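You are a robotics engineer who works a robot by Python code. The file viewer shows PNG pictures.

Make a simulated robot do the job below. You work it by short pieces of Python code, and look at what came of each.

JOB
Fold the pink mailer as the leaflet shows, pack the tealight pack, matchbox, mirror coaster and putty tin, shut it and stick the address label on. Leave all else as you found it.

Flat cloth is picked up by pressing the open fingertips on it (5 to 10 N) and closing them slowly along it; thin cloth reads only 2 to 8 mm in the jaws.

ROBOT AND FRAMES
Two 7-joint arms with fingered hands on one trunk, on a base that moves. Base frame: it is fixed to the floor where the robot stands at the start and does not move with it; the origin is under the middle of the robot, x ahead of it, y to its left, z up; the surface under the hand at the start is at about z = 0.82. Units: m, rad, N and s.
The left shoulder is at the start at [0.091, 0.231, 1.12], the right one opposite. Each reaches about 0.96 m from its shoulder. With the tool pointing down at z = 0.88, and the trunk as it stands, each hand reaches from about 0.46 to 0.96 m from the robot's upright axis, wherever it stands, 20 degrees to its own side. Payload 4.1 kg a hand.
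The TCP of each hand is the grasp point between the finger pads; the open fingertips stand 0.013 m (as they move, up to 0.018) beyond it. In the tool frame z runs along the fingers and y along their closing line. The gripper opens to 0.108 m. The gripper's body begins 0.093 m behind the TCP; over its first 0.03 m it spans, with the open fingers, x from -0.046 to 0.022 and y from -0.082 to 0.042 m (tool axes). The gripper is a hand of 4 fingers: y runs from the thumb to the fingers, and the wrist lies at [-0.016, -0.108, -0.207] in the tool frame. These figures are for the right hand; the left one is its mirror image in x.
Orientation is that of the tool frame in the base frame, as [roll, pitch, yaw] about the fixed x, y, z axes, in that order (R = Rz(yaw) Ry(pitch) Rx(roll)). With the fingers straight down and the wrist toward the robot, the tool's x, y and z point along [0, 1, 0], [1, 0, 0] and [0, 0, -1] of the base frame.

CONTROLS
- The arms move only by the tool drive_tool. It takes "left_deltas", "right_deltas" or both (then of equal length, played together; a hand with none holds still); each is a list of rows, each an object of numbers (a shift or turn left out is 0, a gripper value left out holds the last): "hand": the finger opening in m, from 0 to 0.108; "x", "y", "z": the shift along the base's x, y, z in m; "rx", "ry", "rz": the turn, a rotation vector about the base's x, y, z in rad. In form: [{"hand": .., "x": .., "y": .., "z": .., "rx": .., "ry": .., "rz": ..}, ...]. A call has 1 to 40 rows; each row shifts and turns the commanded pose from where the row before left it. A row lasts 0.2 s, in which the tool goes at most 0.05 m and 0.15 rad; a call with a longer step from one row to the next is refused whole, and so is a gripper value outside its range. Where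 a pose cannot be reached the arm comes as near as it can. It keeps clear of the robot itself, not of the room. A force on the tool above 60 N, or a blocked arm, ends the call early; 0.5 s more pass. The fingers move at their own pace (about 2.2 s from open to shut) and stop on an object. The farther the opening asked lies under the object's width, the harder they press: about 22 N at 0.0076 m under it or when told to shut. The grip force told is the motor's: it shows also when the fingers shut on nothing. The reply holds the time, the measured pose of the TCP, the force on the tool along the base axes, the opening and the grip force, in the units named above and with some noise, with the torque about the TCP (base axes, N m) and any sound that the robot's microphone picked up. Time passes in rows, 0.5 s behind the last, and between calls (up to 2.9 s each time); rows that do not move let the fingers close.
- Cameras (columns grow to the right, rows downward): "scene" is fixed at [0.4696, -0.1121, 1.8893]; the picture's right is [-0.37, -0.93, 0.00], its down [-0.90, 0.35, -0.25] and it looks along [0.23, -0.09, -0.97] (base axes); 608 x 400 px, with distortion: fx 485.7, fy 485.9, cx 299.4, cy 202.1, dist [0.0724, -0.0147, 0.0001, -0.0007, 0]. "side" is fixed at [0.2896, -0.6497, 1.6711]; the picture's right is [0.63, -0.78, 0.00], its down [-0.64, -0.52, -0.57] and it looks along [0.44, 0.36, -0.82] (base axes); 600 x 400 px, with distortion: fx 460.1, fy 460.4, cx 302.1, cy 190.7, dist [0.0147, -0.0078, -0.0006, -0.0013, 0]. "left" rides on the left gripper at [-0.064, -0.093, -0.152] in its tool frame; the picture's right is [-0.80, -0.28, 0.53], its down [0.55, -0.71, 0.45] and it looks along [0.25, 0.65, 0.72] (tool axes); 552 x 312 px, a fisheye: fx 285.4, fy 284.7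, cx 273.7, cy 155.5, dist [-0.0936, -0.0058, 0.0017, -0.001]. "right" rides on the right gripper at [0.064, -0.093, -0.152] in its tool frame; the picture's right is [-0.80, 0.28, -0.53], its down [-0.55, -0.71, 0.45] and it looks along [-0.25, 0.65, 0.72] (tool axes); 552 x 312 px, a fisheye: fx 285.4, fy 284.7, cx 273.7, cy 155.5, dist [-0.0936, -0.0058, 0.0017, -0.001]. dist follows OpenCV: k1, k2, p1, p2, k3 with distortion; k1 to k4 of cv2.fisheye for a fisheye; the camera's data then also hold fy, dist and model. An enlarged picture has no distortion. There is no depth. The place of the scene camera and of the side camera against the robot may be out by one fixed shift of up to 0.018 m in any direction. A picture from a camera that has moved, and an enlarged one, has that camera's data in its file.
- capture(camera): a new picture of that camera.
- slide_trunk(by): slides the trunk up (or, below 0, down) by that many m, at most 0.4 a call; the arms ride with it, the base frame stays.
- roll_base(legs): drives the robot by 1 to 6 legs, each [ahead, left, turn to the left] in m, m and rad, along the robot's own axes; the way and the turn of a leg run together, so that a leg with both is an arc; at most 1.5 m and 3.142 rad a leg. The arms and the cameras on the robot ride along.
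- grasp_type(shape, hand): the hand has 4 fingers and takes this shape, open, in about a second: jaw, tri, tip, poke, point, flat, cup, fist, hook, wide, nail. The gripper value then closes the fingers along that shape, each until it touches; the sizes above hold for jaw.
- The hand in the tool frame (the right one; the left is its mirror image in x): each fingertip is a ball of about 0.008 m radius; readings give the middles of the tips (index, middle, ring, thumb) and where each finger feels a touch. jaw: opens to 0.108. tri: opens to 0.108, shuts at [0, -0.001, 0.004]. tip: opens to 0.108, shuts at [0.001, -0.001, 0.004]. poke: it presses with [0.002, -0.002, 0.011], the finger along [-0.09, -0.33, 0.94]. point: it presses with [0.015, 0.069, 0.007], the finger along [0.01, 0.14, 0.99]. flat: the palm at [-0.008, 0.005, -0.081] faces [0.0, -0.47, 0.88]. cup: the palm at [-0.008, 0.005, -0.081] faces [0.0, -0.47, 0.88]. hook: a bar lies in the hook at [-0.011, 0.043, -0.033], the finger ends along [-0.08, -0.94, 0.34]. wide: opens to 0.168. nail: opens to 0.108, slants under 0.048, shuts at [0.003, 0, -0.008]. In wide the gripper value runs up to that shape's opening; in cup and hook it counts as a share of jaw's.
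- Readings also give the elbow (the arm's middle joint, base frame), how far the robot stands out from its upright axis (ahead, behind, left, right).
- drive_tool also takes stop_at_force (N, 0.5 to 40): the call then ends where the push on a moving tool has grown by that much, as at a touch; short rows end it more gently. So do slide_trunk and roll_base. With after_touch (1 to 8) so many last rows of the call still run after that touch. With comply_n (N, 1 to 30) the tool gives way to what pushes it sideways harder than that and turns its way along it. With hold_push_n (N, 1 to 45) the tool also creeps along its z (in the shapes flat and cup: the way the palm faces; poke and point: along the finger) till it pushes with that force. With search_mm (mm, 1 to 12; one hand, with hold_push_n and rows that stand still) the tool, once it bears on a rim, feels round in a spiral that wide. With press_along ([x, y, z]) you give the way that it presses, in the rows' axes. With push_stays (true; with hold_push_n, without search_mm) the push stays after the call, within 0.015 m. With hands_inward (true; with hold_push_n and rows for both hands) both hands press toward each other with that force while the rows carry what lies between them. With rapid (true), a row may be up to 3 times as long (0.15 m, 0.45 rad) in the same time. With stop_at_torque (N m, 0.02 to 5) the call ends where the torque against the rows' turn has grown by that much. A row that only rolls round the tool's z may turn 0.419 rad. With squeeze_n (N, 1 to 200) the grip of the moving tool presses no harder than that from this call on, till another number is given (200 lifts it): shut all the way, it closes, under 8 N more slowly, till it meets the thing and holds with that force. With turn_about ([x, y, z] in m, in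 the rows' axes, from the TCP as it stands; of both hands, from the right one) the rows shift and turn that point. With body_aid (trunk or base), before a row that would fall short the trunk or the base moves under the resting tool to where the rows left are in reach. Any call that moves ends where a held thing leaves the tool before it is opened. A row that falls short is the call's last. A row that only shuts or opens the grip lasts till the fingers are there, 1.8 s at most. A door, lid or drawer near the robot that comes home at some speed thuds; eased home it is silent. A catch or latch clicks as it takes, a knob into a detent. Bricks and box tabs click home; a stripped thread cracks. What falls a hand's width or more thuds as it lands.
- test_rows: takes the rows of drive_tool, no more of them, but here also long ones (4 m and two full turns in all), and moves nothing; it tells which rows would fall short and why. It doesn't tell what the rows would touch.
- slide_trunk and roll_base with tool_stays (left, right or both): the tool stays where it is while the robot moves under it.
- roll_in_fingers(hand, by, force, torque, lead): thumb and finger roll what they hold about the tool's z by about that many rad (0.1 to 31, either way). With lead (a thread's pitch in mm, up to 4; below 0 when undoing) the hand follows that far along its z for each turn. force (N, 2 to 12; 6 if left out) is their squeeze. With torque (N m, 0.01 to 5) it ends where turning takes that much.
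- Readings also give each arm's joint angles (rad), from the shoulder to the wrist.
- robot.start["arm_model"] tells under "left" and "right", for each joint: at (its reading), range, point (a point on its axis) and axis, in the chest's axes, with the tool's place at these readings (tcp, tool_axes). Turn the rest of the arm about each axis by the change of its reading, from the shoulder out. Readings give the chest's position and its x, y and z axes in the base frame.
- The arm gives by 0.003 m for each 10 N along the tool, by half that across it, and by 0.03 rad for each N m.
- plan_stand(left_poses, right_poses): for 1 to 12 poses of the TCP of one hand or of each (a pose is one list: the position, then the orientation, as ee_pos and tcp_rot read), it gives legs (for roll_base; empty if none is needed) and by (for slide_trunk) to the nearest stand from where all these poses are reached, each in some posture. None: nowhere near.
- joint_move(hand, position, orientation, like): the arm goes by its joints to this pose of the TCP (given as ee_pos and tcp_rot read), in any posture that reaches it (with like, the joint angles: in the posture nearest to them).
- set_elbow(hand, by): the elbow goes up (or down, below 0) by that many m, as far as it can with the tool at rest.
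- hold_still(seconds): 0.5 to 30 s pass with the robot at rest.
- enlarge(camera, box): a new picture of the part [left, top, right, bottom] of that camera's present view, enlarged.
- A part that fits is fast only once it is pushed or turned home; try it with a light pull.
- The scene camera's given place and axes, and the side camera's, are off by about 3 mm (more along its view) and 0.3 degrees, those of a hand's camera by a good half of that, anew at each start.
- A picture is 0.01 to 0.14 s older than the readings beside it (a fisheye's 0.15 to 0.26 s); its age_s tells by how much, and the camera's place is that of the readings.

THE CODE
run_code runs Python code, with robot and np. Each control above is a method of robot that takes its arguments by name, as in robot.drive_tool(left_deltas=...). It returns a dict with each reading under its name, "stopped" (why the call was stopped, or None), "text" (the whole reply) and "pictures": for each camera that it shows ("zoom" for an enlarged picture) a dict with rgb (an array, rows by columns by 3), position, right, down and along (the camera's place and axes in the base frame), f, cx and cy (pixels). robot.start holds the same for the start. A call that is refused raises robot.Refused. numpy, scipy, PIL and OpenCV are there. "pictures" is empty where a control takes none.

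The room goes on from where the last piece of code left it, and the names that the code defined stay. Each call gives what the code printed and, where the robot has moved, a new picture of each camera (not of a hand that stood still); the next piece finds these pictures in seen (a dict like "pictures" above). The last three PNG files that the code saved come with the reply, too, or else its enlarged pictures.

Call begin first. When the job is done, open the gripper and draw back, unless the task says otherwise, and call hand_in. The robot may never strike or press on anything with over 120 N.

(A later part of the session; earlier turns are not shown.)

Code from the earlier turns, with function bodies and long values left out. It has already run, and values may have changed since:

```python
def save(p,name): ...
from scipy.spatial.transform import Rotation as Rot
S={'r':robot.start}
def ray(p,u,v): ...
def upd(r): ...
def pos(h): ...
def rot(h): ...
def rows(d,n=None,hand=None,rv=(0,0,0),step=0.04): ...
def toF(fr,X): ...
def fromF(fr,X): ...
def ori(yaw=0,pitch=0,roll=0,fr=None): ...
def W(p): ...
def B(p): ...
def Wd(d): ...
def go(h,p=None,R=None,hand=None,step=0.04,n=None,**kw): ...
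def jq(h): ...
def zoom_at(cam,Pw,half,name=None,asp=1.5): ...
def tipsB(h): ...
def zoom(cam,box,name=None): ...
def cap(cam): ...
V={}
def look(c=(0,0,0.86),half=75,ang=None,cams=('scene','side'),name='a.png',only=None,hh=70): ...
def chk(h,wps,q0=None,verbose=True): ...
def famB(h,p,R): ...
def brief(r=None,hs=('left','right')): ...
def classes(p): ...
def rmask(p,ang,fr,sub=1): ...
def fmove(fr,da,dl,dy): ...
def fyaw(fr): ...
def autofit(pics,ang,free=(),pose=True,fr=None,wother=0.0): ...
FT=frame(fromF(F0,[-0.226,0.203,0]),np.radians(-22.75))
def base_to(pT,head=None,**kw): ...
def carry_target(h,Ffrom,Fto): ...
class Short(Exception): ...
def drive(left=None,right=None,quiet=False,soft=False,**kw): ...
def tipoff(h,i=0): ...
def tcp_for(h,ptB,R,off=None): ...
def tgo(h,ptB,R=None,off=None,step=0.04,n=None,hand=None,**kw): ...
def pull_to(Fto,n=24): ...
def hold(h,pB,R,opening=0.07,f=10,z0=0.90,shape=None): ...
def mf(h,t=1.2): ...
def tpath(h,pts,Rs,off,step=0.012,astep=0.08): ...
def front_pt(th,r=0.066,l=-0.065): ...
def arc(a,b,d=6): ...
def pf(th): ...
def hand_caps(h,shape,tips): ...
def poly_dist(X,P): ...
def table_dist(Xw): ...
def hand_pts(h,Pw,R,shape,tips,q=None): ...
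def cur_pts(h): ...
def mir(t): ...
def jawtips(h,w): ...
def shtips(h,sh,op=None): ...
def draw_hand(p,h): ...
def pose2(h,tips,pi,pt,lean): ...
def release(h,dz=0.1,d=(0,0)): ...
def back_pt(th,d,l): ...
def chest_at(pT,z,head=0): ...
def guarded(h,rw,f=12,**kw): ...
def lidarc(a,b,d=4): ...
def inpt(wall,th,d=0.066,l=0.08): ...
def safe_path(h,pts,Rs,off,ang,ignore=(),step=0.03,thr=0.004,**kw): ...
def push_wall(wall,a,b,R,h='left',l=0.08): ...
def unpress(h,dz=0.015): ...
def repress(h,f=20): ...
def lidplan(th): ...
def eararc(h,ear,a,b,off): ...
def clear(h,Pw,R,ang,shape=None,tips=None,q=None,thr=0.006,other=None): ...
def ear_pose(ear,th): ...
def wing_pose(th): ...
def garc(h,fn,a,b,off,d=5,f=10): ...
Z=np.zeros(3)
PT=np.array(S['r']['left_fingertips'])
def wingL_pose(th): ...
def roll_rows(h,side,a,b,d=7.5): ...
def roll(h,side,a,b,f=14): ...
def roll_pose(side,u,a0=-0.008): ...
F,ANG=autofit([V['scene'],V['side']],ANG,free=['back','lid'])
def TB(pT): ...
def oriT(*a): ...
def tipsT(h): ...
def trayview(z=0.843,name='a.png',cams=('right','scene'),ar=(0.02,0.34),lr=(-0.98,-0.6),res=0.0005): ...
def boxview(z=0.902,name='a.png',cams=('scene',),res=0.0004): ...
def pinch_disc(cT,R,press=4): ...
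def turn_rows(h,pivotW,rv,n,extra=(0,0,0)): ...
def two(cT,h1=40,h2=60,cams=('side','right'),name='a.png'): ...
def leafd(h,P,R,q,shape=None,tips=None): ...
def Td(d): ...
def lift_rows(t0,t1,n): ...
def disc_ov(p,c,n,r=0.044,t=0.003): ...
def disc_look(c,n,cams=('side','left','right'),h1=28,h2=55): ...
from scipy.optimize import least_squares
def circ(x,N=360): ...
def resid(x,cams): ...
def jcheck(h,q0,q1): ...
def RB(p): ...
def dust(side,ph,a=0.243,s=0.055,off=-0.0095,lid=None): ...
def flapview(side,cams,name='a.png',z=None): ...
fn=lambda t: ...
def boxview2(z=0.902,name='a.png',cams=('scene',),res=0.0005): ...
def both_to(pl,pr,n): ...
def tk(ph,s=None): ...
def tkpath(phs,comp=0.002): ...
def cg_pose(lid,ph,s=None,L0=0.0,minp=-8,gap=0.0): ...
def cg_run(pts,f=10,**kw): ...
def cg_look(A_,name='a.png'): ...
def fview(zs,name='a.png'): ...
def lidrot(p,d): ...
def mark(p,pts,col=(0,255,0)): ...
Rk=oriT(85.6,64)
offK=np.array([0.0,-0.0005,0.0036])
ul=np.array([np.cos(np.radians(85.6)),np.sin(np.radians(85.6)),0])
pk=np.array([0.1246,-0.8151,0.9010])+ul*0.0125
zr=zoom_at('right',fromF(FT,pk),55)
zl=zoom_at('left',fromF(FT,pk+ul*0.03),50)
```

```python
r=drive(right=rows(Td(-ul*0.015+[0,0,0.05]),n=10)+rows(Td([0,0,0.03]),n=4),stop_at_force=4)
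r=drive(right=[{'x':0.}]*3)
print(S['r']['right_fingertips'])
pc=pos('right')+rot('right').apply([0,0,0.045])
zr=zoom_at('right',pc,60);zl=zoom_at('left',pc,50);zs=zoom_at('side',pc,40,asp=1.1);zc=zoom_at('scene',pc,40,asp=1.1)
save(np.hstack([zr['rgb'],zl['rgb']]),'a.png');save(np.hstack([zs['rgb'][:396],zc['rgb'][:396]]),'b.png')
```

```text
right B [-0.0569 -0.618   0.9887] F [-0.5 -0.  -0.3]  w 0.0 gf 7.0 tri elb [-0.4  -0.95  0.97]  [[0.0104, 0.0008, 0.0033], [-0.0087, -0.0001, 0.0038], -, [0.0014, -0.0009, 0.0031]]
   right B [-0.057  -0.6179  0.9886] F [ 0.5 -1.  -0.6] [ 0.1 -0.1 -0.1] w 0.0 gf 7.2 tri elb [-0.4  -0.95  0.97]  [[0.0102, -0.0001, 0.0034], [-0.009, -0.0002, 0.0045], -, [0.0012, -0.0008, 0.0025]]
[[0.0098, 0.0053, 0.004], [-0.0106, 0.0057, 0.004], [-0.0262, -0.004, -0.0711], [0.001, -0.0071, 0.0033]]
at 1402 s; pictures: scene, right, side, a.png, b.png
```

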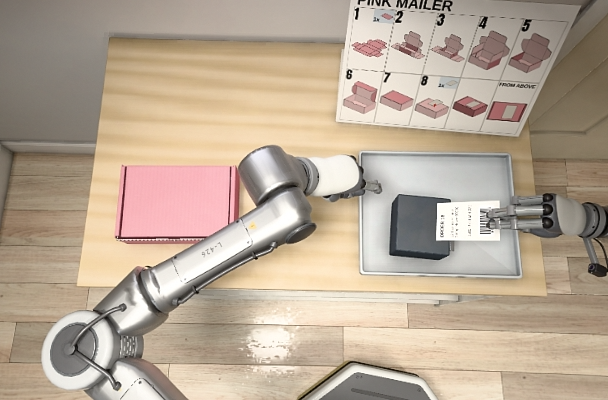

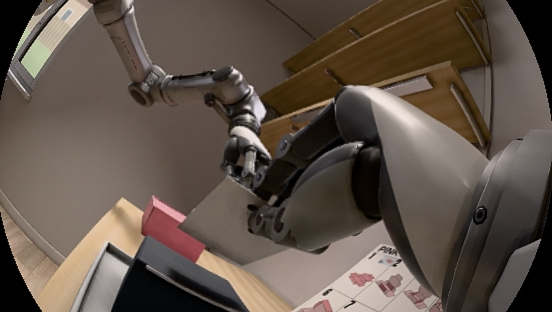

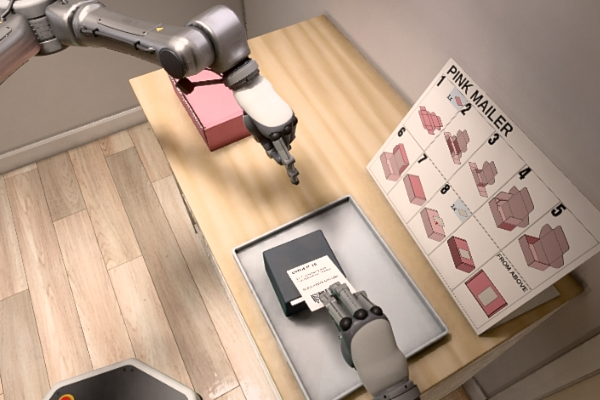

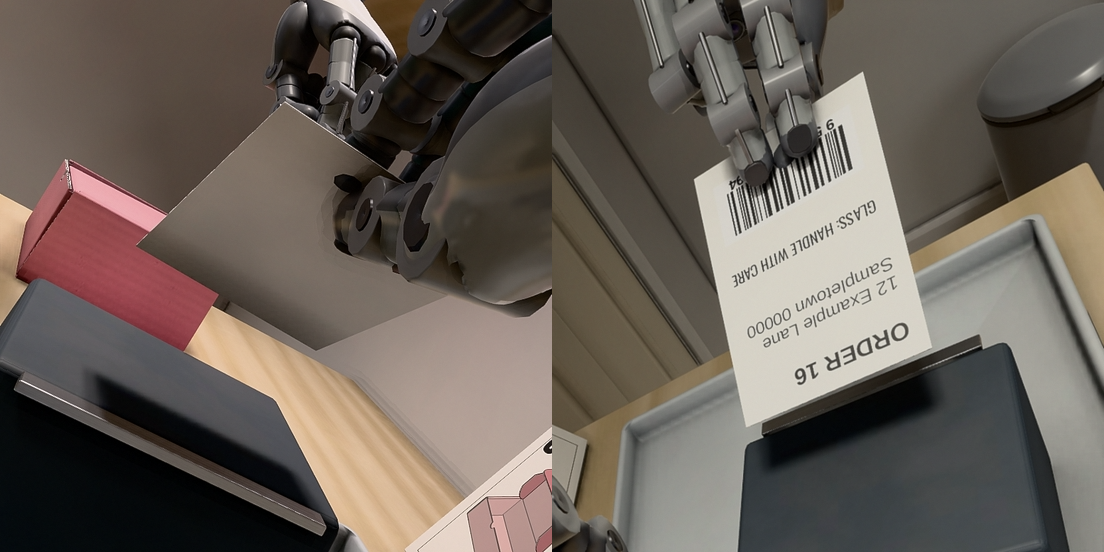

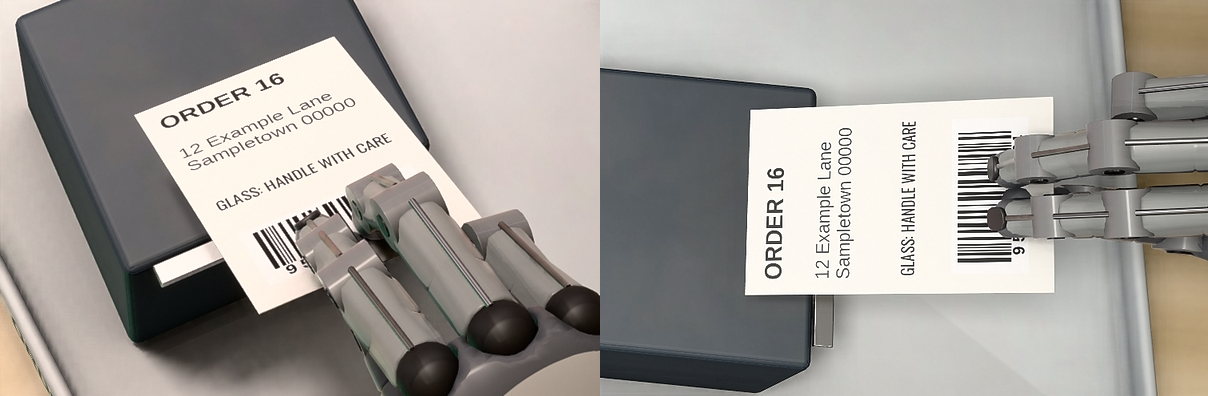

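```python
LW,LL=0.0755,0.1145
def labc(x):
    R=Rot.from_rotvec(x[3:6]);return x[:3]+R.apply([[LW/2,0,0],[-LW/2,0,0],[-LW/2,0,x[6]],[LW/2,0,x[6]]])  # near+x, near-x, far-x, far+x (tool frame)
def fit_label(obs,x0):
    P,R=pos('right'),rot('right')
    def res(x):
        C=P+R.apply(labc(x));out=[]
        for p,i,u,v in obs:
            o,d=ray(p,u,v);D=C[i]-o;out+=list((D-(D@d)*d)*1000)
        return out+[(x[6]-LL)*500]
    f=least_squares(res,x0,x_scale=[.001]*3+[.02]*3+[.001]);print(f.x[:3].round(4),np.degrees(f.x[3:6]).round(1),f.x[6].round(4),np.abs(f.fun).max().round(1));return f.x
XL=fit_label([(zr,0,285,102),(zr,3,136,245),(zr,2,317,349),(zl,0,863-552,72),(zl,1,694-552,179),(zl,2,746-552,427),(zl,3,931-552,348)],[0,0,-0.009,0,0,0,LL])
print(labc(XL).round(4));print(toF(FT,pos('right')+rot('right').apply(labc(XL))))
```

```text
[-0.0014 -0.0013 -0.0125] [2.4 0.5 1.5] 0.1157 1.5
[[ 0.0364 -0.0003 -0.0128]
 [-0.0391 -0.0023 -0.0123]
 [-0.0381 -0.007   0.1034]
 [ 0.0373 -0.0051  0.1028]]
[[ 0.0845 -0.8454  0.9938]
 [ 0.1598 -0.8518  0.9922]
 [ 0.1672 -0.7505  0.9367]
 [ 0.092  -0.7441  0.9383]]
at 1402 s; pictures: none, as the robot has not moved
```

```python
Rc=oriT(12,66)
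safe_path('left',[TB((0.08,-0.36,1.05))],[oriT(-65,5)],PT[0],ANG,step=0.04,quiet=True)
wps=[(TB((0.11,-0.86,1.05)),oriT(85,64)),(TB((0.11,-0.88,1.06)),oriT(60,64)),(TB((0.11,-0.90,1.06)),oriT(35,65)),(TB((0.10,-0.92,1.06)),Rc)]
chk('right',wps)
safe_path('right',[w[0] for w in wps],[w[1] for w in wps],Z,ANG,step=0.025,thr=0.01)
print(jq('right'),S['r']['right_fingertips'])
```

```text
right [-0.0691 -0.641   1.05  ] q [ 0.54  0.37 -0.03  1.68  2.09 -1.31 -1.  ] err 0.000 margin 0.70 elbow [-0.4  -0.89  0.94]
right [-0.0694 -0.661   1.06  ] q [ 0.33  0.43 -0.08  2.07  1.73 -0.83 -0.77] err 0.000 margin 0.45 elbow [-0.48 -0.91  0.9 ]
right [-0.0697 -0.681   1.06  ] q [ 0.27  0.69 -0.55  2.01 -0.71 -0.02  1.46] err 0.000 margin 0.50 elbow [-0.53 -0.98  0.94]
right [-0.08   -0.7009  1.06  ] q [ 0.22  0.63 -0.66  2.15 -0.9  -0.56  1.42] err 0.001 margin 0.36 elbow [-0.54 -0.96  0.92]
   right B [-0.0808 -0.6981  1.0597] F [-1.1 -0.  -0.9]  w 0.0 gf 7.4 tri elb [-0.45 -1.07  1.09]  [[0.0102, 0.0003, 0.0031], [-0.0091, -0.0006, 0.0048], -, [0.0004, 0.0002, 0.0039]]
[ 0.691  1.049 -0.974  2.466  2.519  1.052 -1.562] [[0.0098, 0.0053, 0.004], [-0.0088, 0.0053, 0.0054], [-0.0262, -0.004, -0.0711], [0.001, -0.0071, 0.0033]]
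at 1408 s; pictures: scene, right, left, side
```

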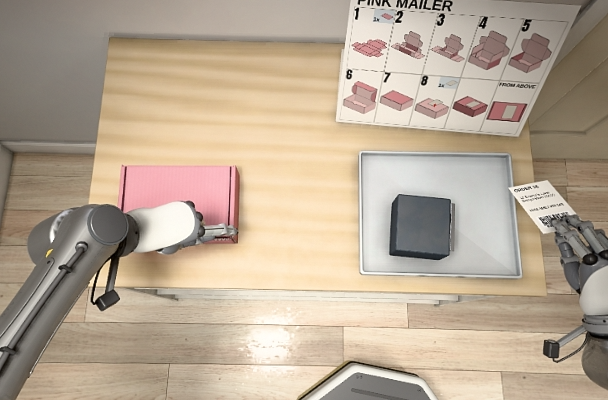

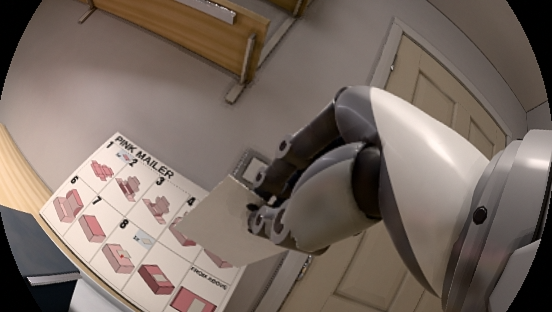

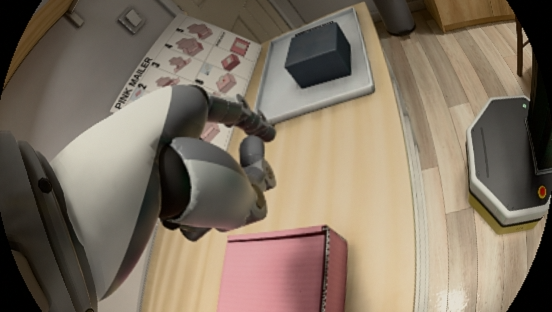

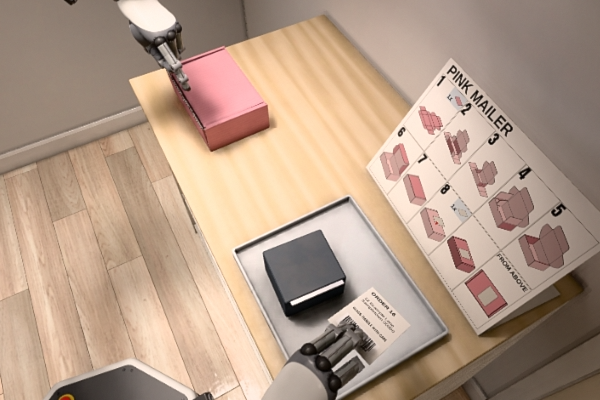

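```python
print(toF(FT,np.array(S['r']['left_elbow'])))
base_to((-0.52,-0.14),-22)
print(toF(FT,pos('right')),toF(FT,pos('left')),jq('left'),jq('right'))
def lab_pose(cA,cL,slope,zfar,yaw=0):
    """tool pose that puts the label's far edge on the line A=cA+len/2, sloping up toward the robot"""
    RL=Rot.from_rotvec(XL[3:6]);Rw=ori(yaw,90-slope,0)          # label frame like a tool frame
    Rtool=Rw*RL.inv();far=labc(XL)[2:].mean(0)
    return W([cA+XL[6]/2,cL,zfar])-Rtool.apply(far),Rtool
P,R=lab_pose(-0.0007,-0.020,24,0.9005)
print(B(P),B(P+R.apply(labc(XL))))
print(clear('right',P,R,ANG,thr=0.02))
chk('right',[(B(P)+[-0.02,-0.1,0.10],R),(B(P)+[0,0,0.04],R),(B(P),R),(B(P)+[-0.06,0,0.0],R)])
Rf=ori(-80,8,0)
chk('left',[(B(tcp_for('left',[0.05,-0.02,0.95],Rf,PT[0])),Rf),(B(tcp_for('left',[0.05,-0.02,0.91],Rf,PT[0])),Rf),(B(tcp_for('left',[-0.05,-0.02,0.91],Rf,PT[0])),Rf)])
```

```text
[-0.2748 -0.1673  1.4064]
   left B [-0.0792  0.3837  1.0426] F [-0.4 -0.7 -0.5]  w 0.1036 gf 0.1 point elb [-0.38  0.58  1.41] 
   right B [-0.1853 -0.2313  1.0615] F [-0.2  0.7  0.3]  w 0.0 gf 6.3 tri elb [-0.62 -0.52  1.09]  [[0.0104, 0.0005, 0.005], [-0.0083, -0.0014, 0.0043], -, [0.0011, 0.0006, 0.0039]]
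base in table frame [-0.5212 -0.138   0.    ] -21.539637563612636
[-0.0126 -0.4521  1.0615] [0.0838 0.1644 1.0426] [ 0.093  2.101 -0.415  1.883  2.82  -0.796 -1.34 ] [ 0.691  1.049 -0.974  2.466  2.519  1.052 -1.562]
[-0.0364 -0.0187  0.9441] [[-0.0486  0.0178  0.9476]
 [-0.0486 -0.0577  0.9476]
 [ 0.0572 -0.0578  0.9005]
 [ 0.0572  0.0178  0.9005]]
{'thumb0/front': 17}
right [-0.0564 -0.1187  1.0441] q [ 0.86  0.61 -1.07  2.07  2.44  1.04 -1.66] err 0.001 margin 0.42 elbow [-0.49 -0.41  1.04]
right [-0.0364 -0.0187  0.9841] q [ 0.71  0.28 -1.04  1.87  2.23  0.95 -1.76] err 0.001 margin 0.63 elbow [-0.48 -0.31  0.95]
right [-0.0364 -0.0187  0.9441] q [ 0.63  0.24 -1.03  1.79  2.1   0.88 -1.69] err 0.001 margin 0.65 elbow [-0.5  -0.29  0.93]
right [-0.0964 -0.0187  0.9441] q [ 0.53  0.31 -1.07  1.97  2.09  0.93 -1.77] err 0.001 margin 0.54 elbow [-0.54 -0.31  0.91]
left [0.0529 0.0475 0.9404] q [ 0.84  0.99 -0.74  1.67  1.52 -0.95 -0.36] err 0.000 margin 0.84 elbow [-0.19  0.44  1.11]
left [0.0529 0.0475 0.9004] q [ 0.78  0.94 -0.73  1.63  1.48 -0.93 -0.41] err 0.000 margin 0.88 elbow [-0.19  0.43  1.09]
left [-0.0471  0.0475  0.9004] q [ 0.67  1.08 -0.82  2.01  1.26 -0.81 -0.07] err 0.000 margin 0.50 elbow [-0.22  0.48  1.1 ]
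at 1413 s; pictures: scene, right, left, side
```

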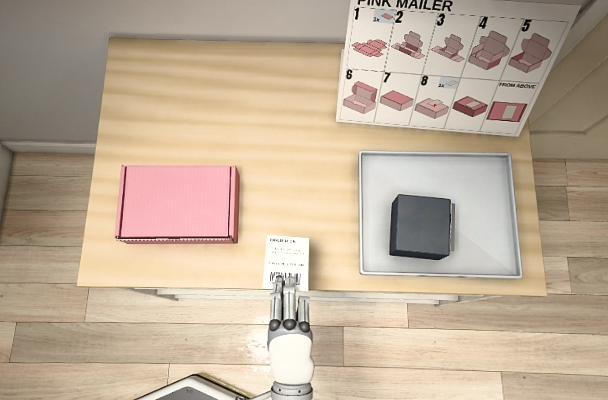

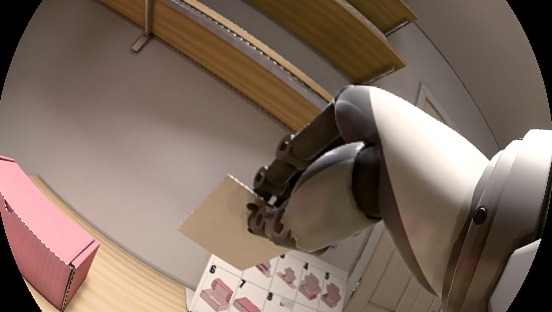

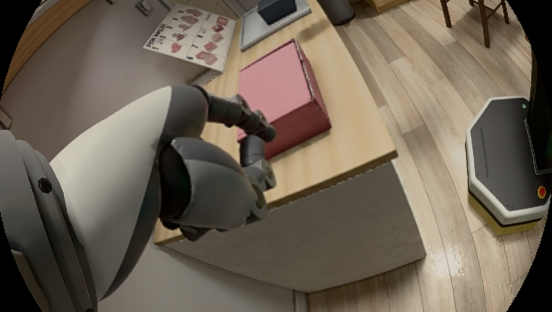

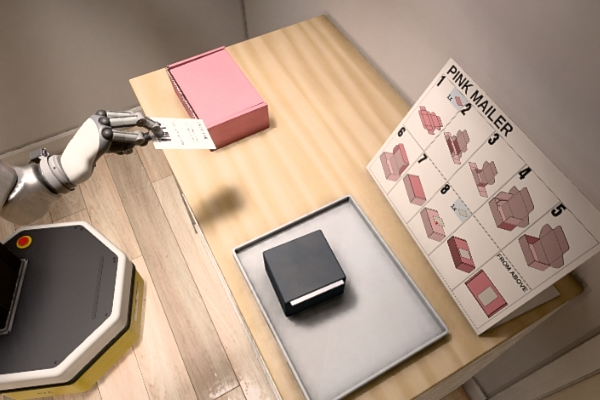

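```python
safe_path('left',[[0.04,0.2,1.02],[0.115,0.02,0.965]],[ori(-80,8),Rf],PT[0],ANG,step=0.04,quiet=True)
print(jq('left'))
P,R=lab_pose(-0.0007,-0.020,24,0.9125)
safe_path('right',[B(P)+[-0.04,-0.08,0.09],B(P)+[0,0,0.03]],[R,R],Z,ANG,step=0.03,quiet=True)
go('right',B(P),R,step=0.008)
upd(robot.hold_still(seconds=0.6))
def labview(name='a.png'):
    C=pos('right')+rot('right').apply(labc(XL));ims=[]
    bx=[W([a,l,0.9]) for a,l in ((0.0805,0.1205),(0.0805,-0.1205),(-0.0805,-0.1205),(-0.0805,0.1205))]
    for c,hh in (('scene',48),('left',75),('right',80)):
        V[c]=zoom_at(c,W([0,-0.01,0.91]),hh,asp=1.3);im=mark(V[c],C);V[c+'m']={**V[c],'rgb':im};ims.append(mark(V[c+'m'],bx,(0,0,255)))
    H_=max(i.shape[0] for i in ims);save(np.hstack([np.vstack([i,np.zeros((H_-i.shape[0],i.shape[1],3),np.uint8)]) for i in ims]),name);print(B(C))
labview()
boxview(0.901,'b.png',cams=('scene','left'))
```

```text
[ 0.892  0.977 -0.661  1.426  1.658 -1.068 -0.599]
   right B [-0.0359 -0.0197  0.9559] F [ 0.1  0.1 -0.3]  w 0.0 gf 6.7 tri elb [-0.46 -0.32  0.97]  [[0.0104, -0.0006, 0.0036], [-0.0098, 0.0, 0.0039], -, [0.0003, -0.0009, 0.0038]]
[[-0.0484  0.0168  0.9596]
 [-0.0479 -0.0587  0.9596]
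 [ 0.0578 -0.0581  0.9125]
 [ 0.0573  0.0174  0.9124]]
at 1421 s; pictures: scene, right, left, side, a.png, b.png
```

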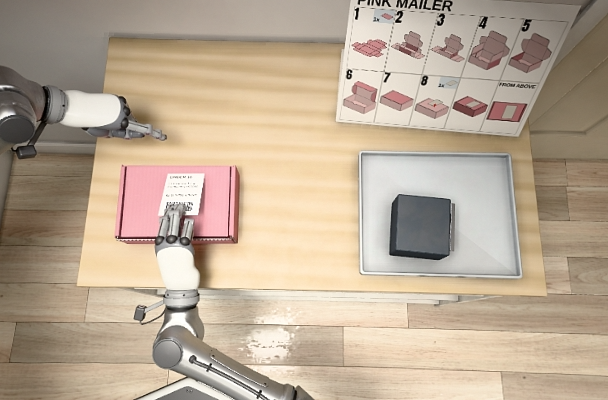

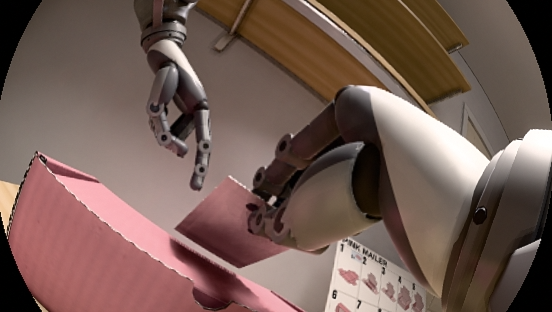

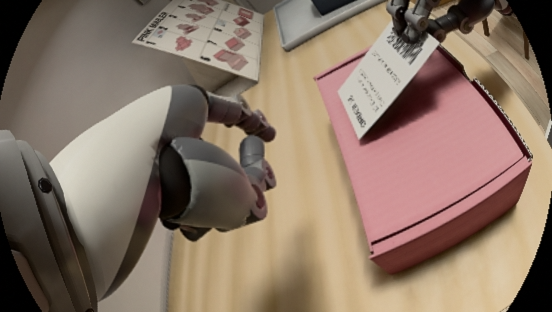

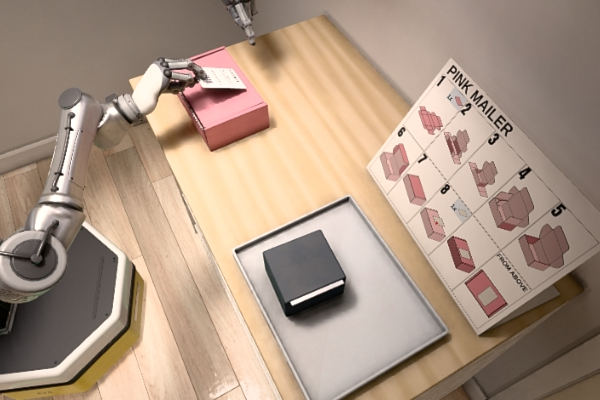

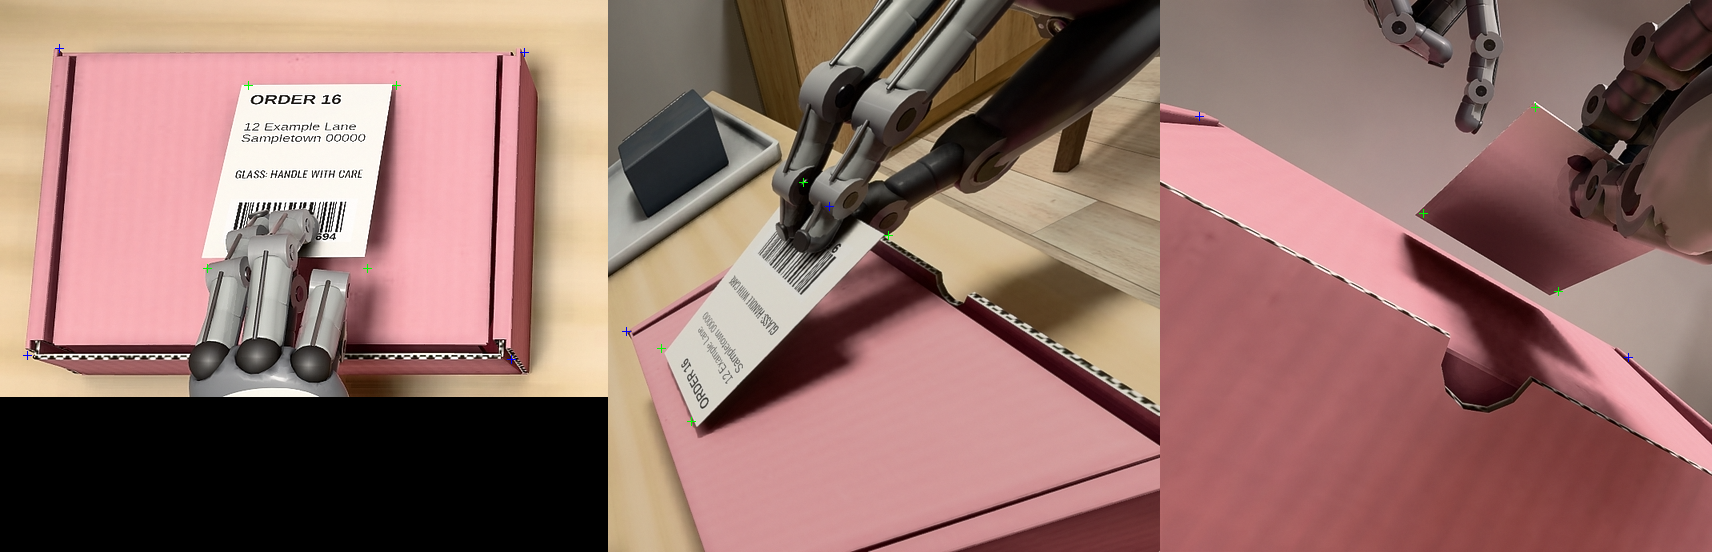

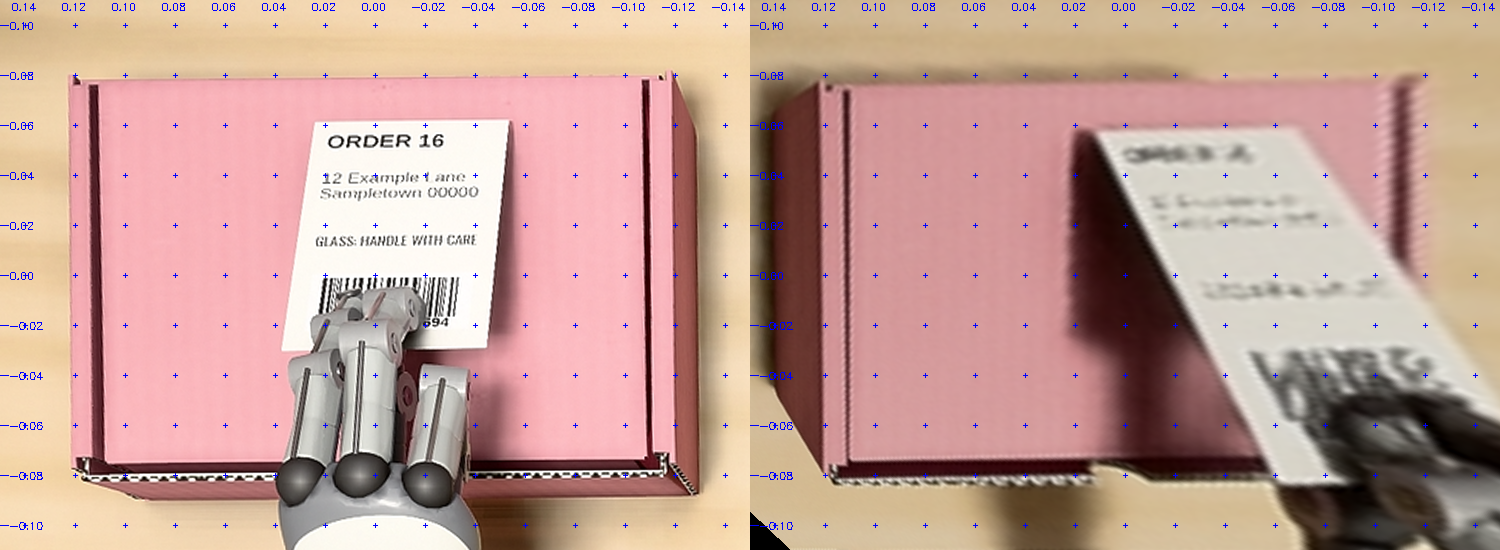

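```python
drive(right=rows(Wd([-0.003,-0.0015,-0.004]),n=3),quiet=True)
r=drive(right=rows(Wd([0,0,-0.0075]),n=10),stop_at_force=2.0)
upd(robot.hold_still(seconds=0.6))
labview()
boxview(0.901,'b.png',cams=('scene','left'))
```

```text
right B [-0.0374 -0.0214  0.9457] F [-0.9  0.3  0.4]  w 0.0 gf 7.0 tri elb [-0.47 -0.32  0.97]  [[0.0089, -0.0009, 0.0032], [-0.0088, 0.0001, 0.0043], -, [0.0011, 0.0002, 0.0043]]
[[-0.0496  0.0148  0.9493]
 [-0.0493 -0.0607  0.9494]
 [ 0.0566 -0.0603  0.9026]
 [ 0.0563  0.0152  0.9025]]
at 1425 s; pictures: scene, right, side, a.png, b.png
```

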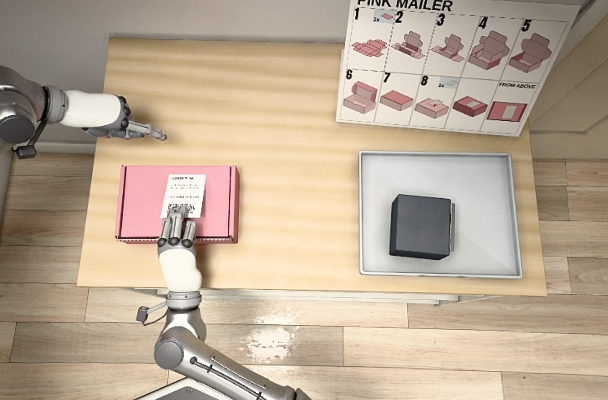

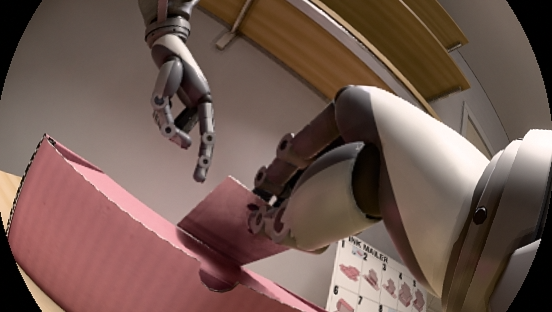

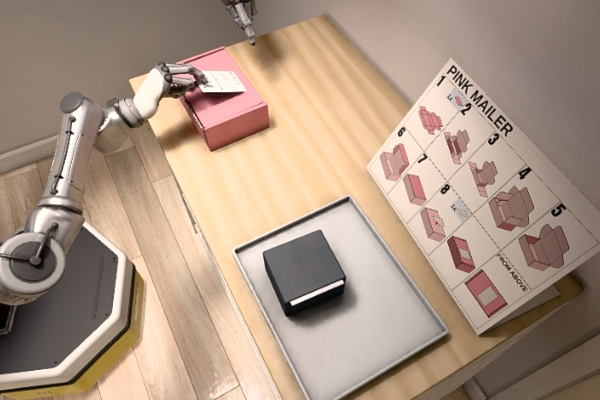

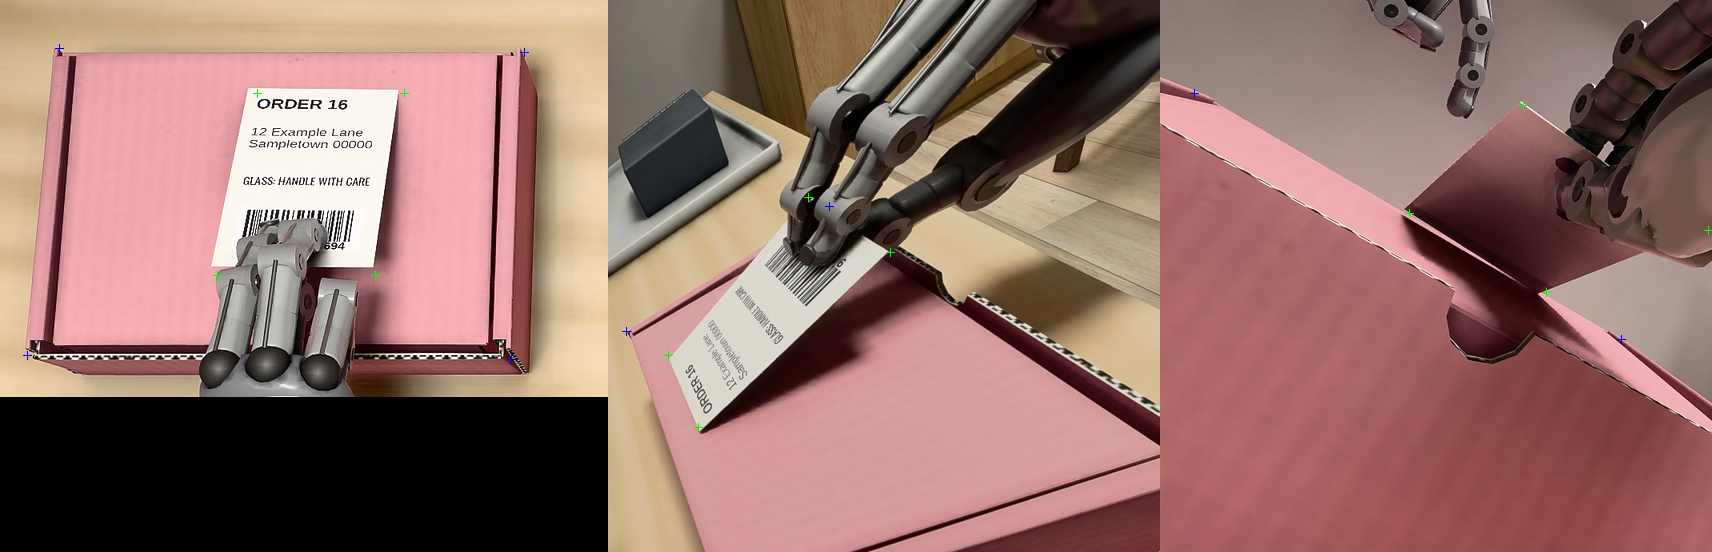

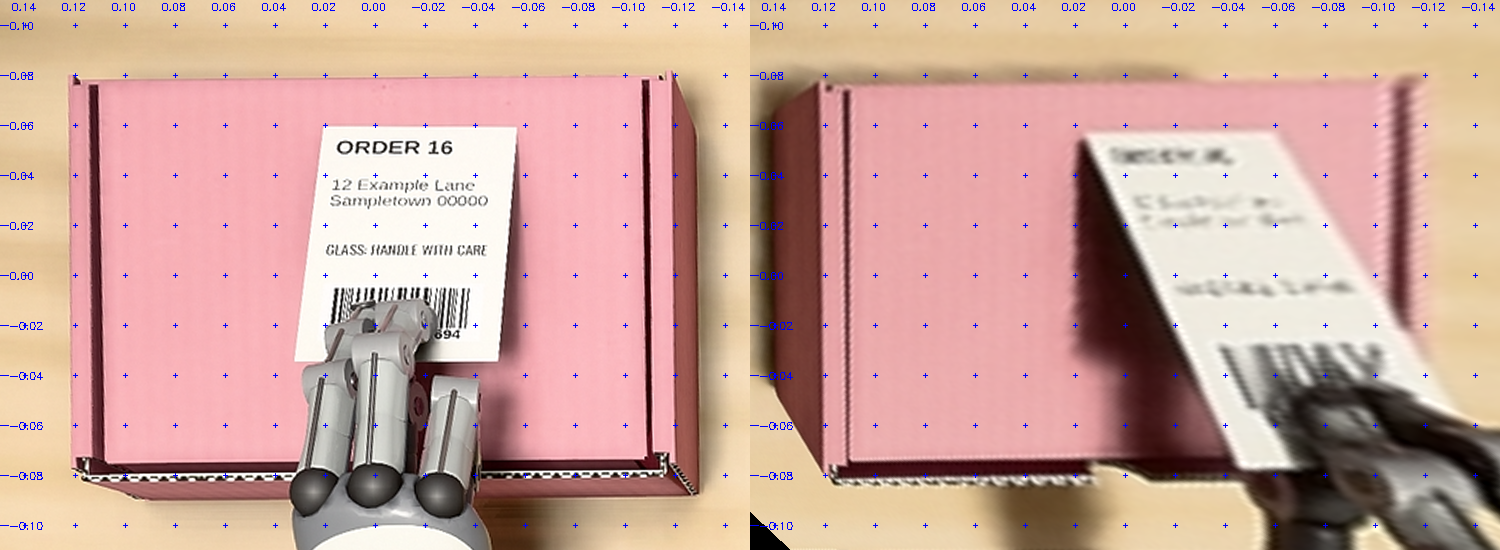

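```python
drive(right=rows(Wd([-0.003,0,0]),n=2)+[{'x':0.}],quiet=True)
r=drive(right=rows(Wd([0,0,-0.003]),n=4)+[{'x':0.}]*2)
C=B(pos('right')+rot('right').apply(labc(XL)));print(C)
safe_path('left',[[0.075,-0.02,0.945],[0.049,-0.021,0.925]],[Rf,Rf],PT[0],ANG,step=0.015,quiet=True)
print(tipsB('left')[0])
labview()
boxview(0.901,'b.png',cams=('scene','left'))
```

```text
right B [-0.0418 -0.021   0.9437] F [ 0.1 -0.1  0.7] [ 0.2 -0.3  0.6] w 0.0 gf 6.7 tri elb [-0.47 -0.32  0.96]  [[0.0101, 0.0006, 0.0039], [-0.0085, 0.0005, 0.004], -, [0.0009, 0.0, 0.0035]]
[[-0.0541  0.0154  0.9471]
 [-0.0538 -0.0601  0.9471]
 [ 0.0521 -0.0596  0.9003]
 [ 0.0517  0.0159  0.9003]]
[ 0.0527 -0.0225  0.9255]
[[-0.0541  0.0153  0.9472]
 [-0.0537 -0.0602  0.9472]
 [ 0.0521 -0.0597  0.9004]
 [ 0.0517  0.0158  0.9004]]
at 1431 s; pictures: scene, left, side, a.png, b.png
```

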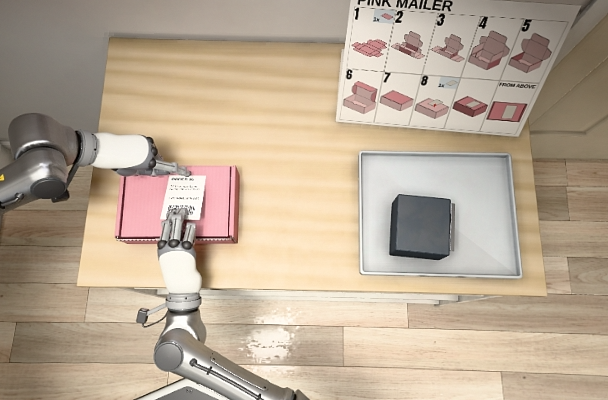

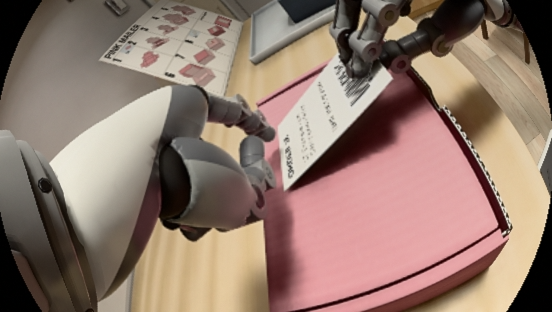

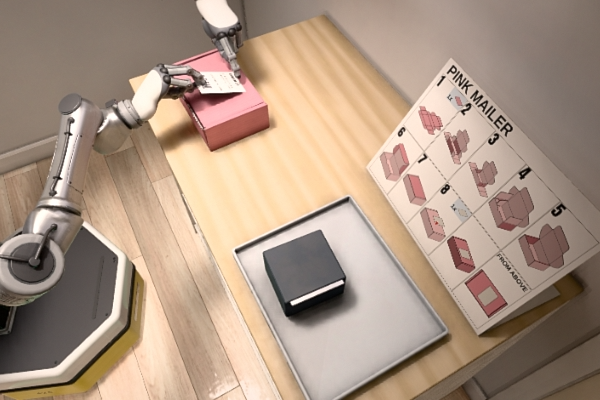

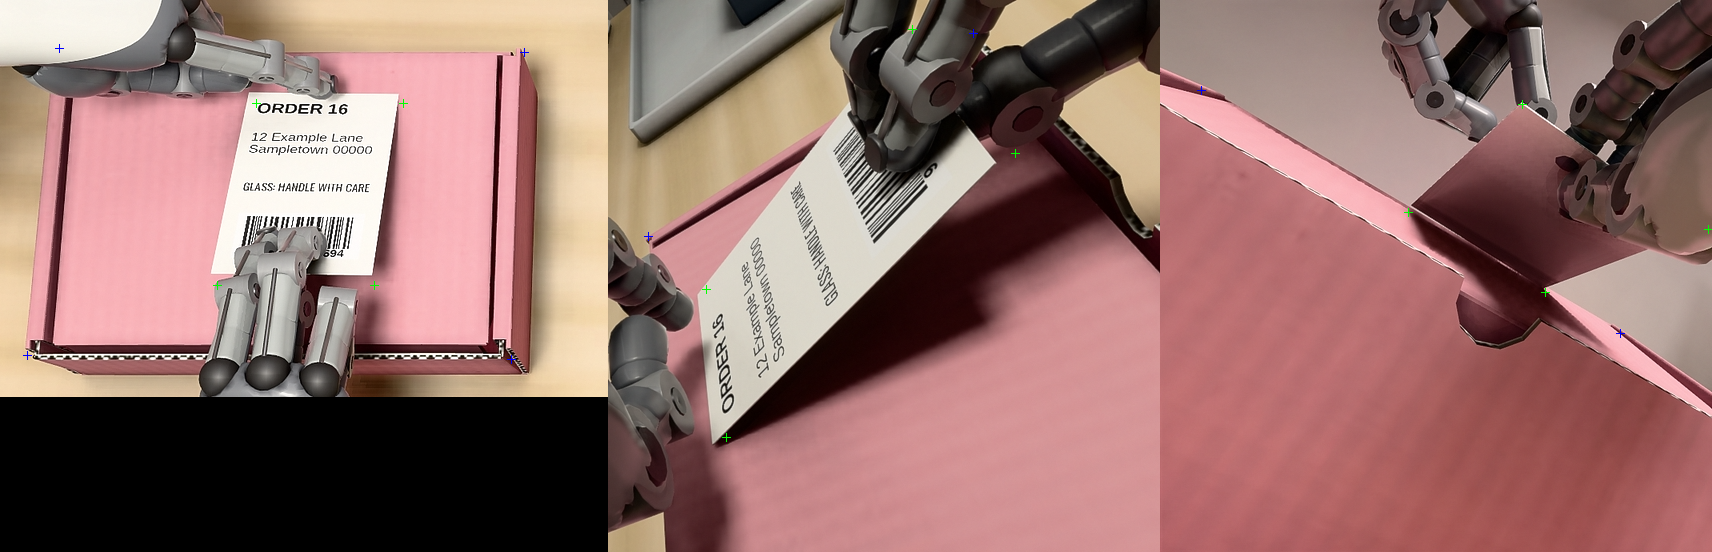

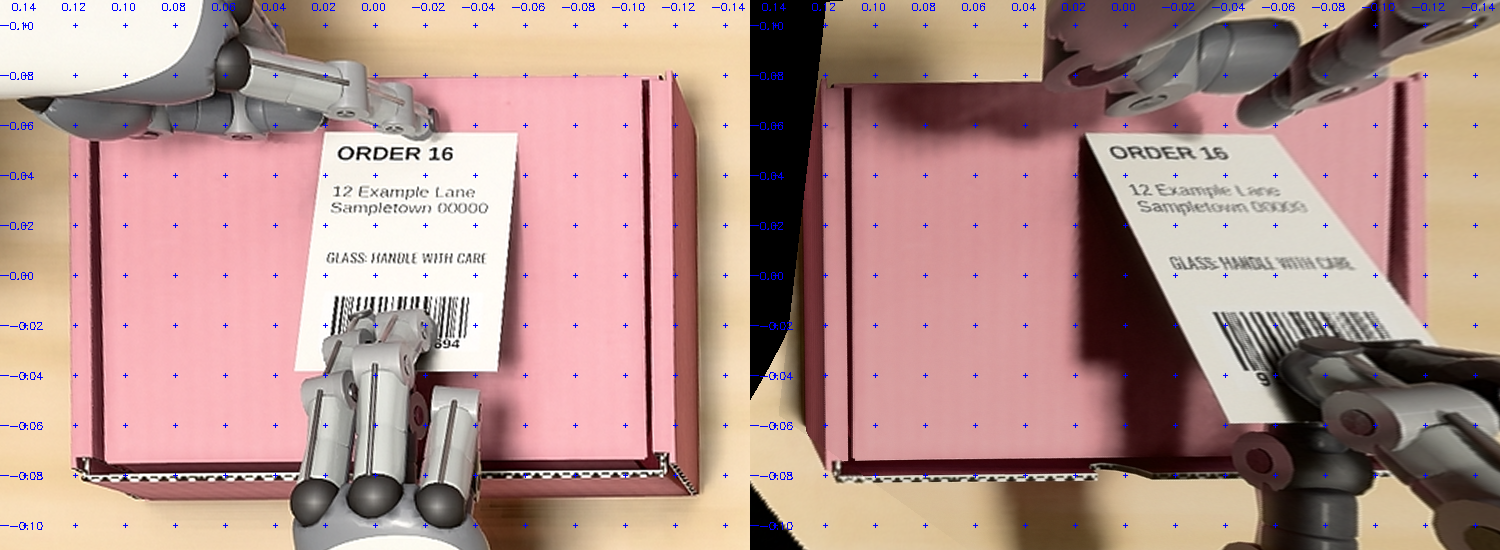

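```python
off=tipoff('left');t=tipsB('left')[0]
drive(left=rows(Wd([0.0505-t[0],-0.021-t[1],0.9165-t[2]]),n=3),quiet=True)
r=drive(left=rows(Wd([0,0,-0.008]),n=16),stop_at_force=1.4);print(tipsB('left')[0])
r=drive(left=[{'x':0.}]*5,hold_push_n=2,push_stays=True,press_along=[0,0,-1.]);print(tipsB('left')[0]);brief(hs=['right'])
labview()
```

```text
STOPPED: stopped in row 15 (left hand): the force on the tool changed by as much as was asked; the commanded pose now l
   left B [0.051  0.0454 0.9007] F [ 0.8 -0.3  1.2]  w 0.0001 gf 0.0 point elb [-0.2   0.43  1.09]  [[-0.0184, 0.0668, 0.0056], -, -, -]
[ 0.0475 -0.0236  0.9109]
   left B [0.0515 0.0458 0.9007] F [ 0.6 -0.2  2. ] [0.2 0.2 1.4] w 0.1038 gf 0.0 point elb [-0.2   0.43  1.09]  [[-0.0177, 0.0667, 0.004], -, -, -]
[ 0.0481 -0.0233  0.9109]
   right B [-0.042  -0.0209  0.9438] F [-0.7  0.2 -0.8] [-0.1  0.2  0.1] w 0.0 gf 7.4 tri elb [-0.47 -0.32  0.96]  [[0.0094, -0.0008, 0.004], [-0.0091, 0.0, 0.0039], -, [0.0011, -0.0005, 0.0044]]
[[-0.0542  0.0155  0.9472]
 [-0.0539 -0.06    0.9473]
 [ 0.0519 -0.0597  0.9005]
 [ 0.0516  0.0158  0.9004]]
at 1437 s; pictures: scene, left, side, a.png
```

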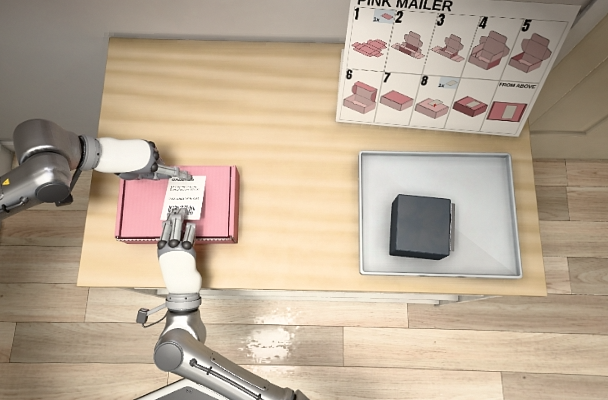

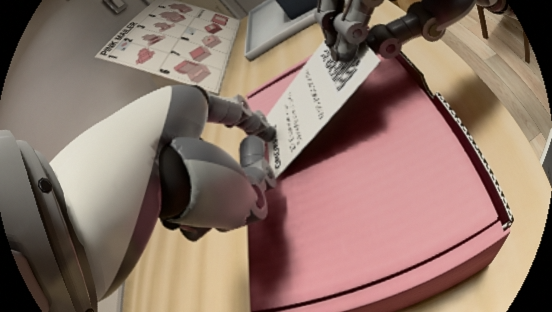

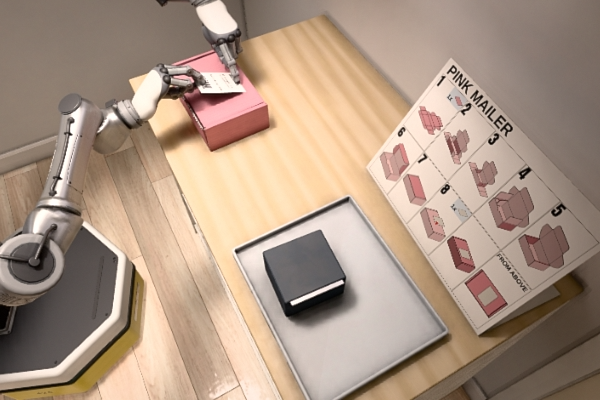

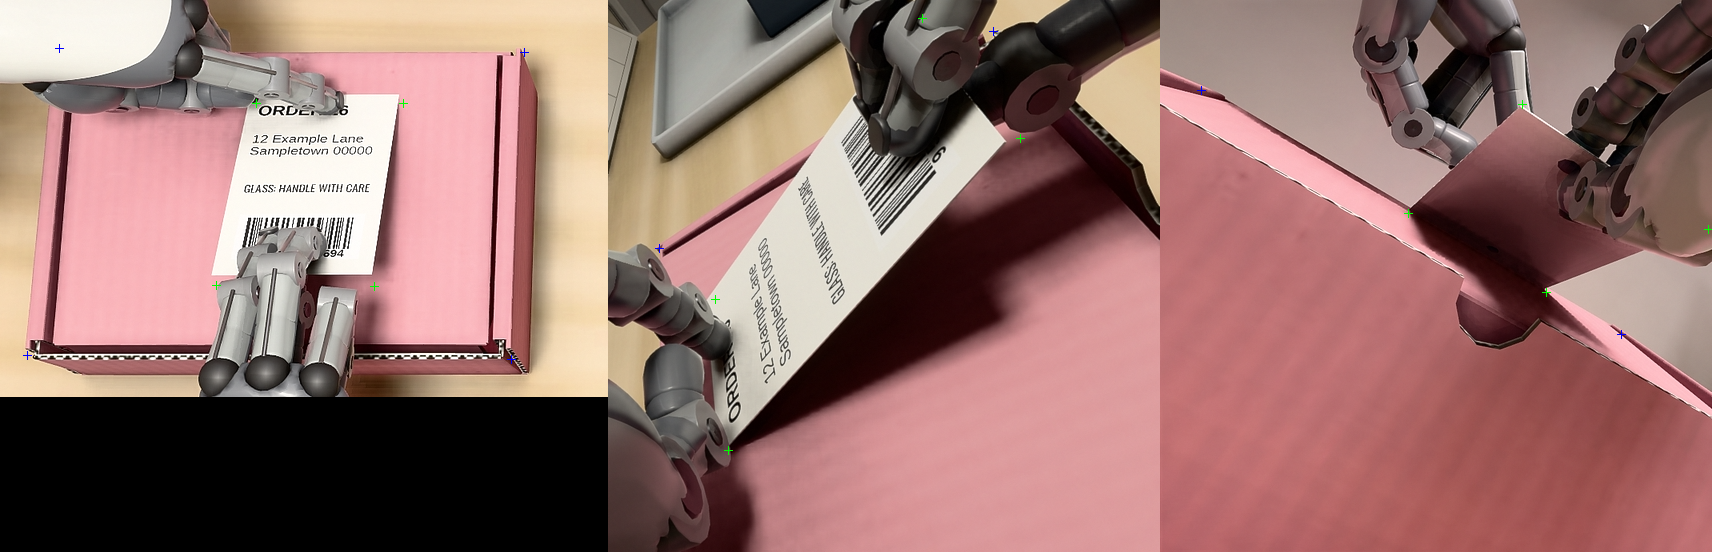

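```python
r=drive(right=[{'hand':0.006},{'x':0.},{'x':0.},{'hand':0.014},{'x':0.},{'x':0.}],soft=True)
print(tipsB('right')[3],tipsB('left')[0])
r=drive(right=rows(Wd([-0.012,0,-0.002]),n=6),soft=True)
labview('b.png')
r=drive(right=rows(Wd([-0.035,0,0.0]),n=14)+[{'x':0.}]*3,soft=True)
brief();print(tipsB('left')[0])
labview()
```

```text
right B [-0.0418 -0.021   0.9438] F [-0.5 -0.1 -1. ] [-0.2 -0.  -0. ] w 0.0126 gf 0.1 tri elb [-0.47 -0.32  0.96] 
[-0.0436 -0.0213  0.9278] [ 0.047  -0.0232  0.9106]
   right B [-0.0527 -0.0217  0.9419] F [ 0.1 -1.5 -0.4]  w 0.0126 gf 0.0 tri elb [-0.48 -0.32  0.96] 
[[-0.0651  0.0147  0.9453]
 [-0.0647 -0.0608  0.9454]
 [ 0.0411 -0.0604  0.8984]
 [ 0.0407  0.0151  0.8983]]
   right B [-0.0889 -0.0216  0.9418] F [0.5 0.5 0.3] [ 0.1 -0.3  0.4] w 0.0126 gf 0.0 tri elb [-0.5  -0.33  0.95] 
   left B [0.0519 0.0451 0.8974] F [0.4 1.  2.1] [-0.5  0.7  2.2] w 0.0001 gf 0.2 point elb [-0.2   0.44  1.09]  [[-0.0149, 0.0674, 0.0058], -, -, -]
   right B [-0.0889 -0.0216  0.9418] F [0.5 0.5 0.3] [ 0.1 -0.3  0.4] w 0.0126 gf 0.0 tri elb [-0.5  -0.33  0.95] 
[ 0.0483 -0.0238  0.9077]
[[-0.1011  0.0148  0.9452]
 [-0.1009 -0.0607  0.9453]
 [ 0.005  -0.0605  0.8985]
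 [ 0.0047  0.015   0.8984]]
at 1445 s; pictures: scene, right, left, side, b.png, a.png
```

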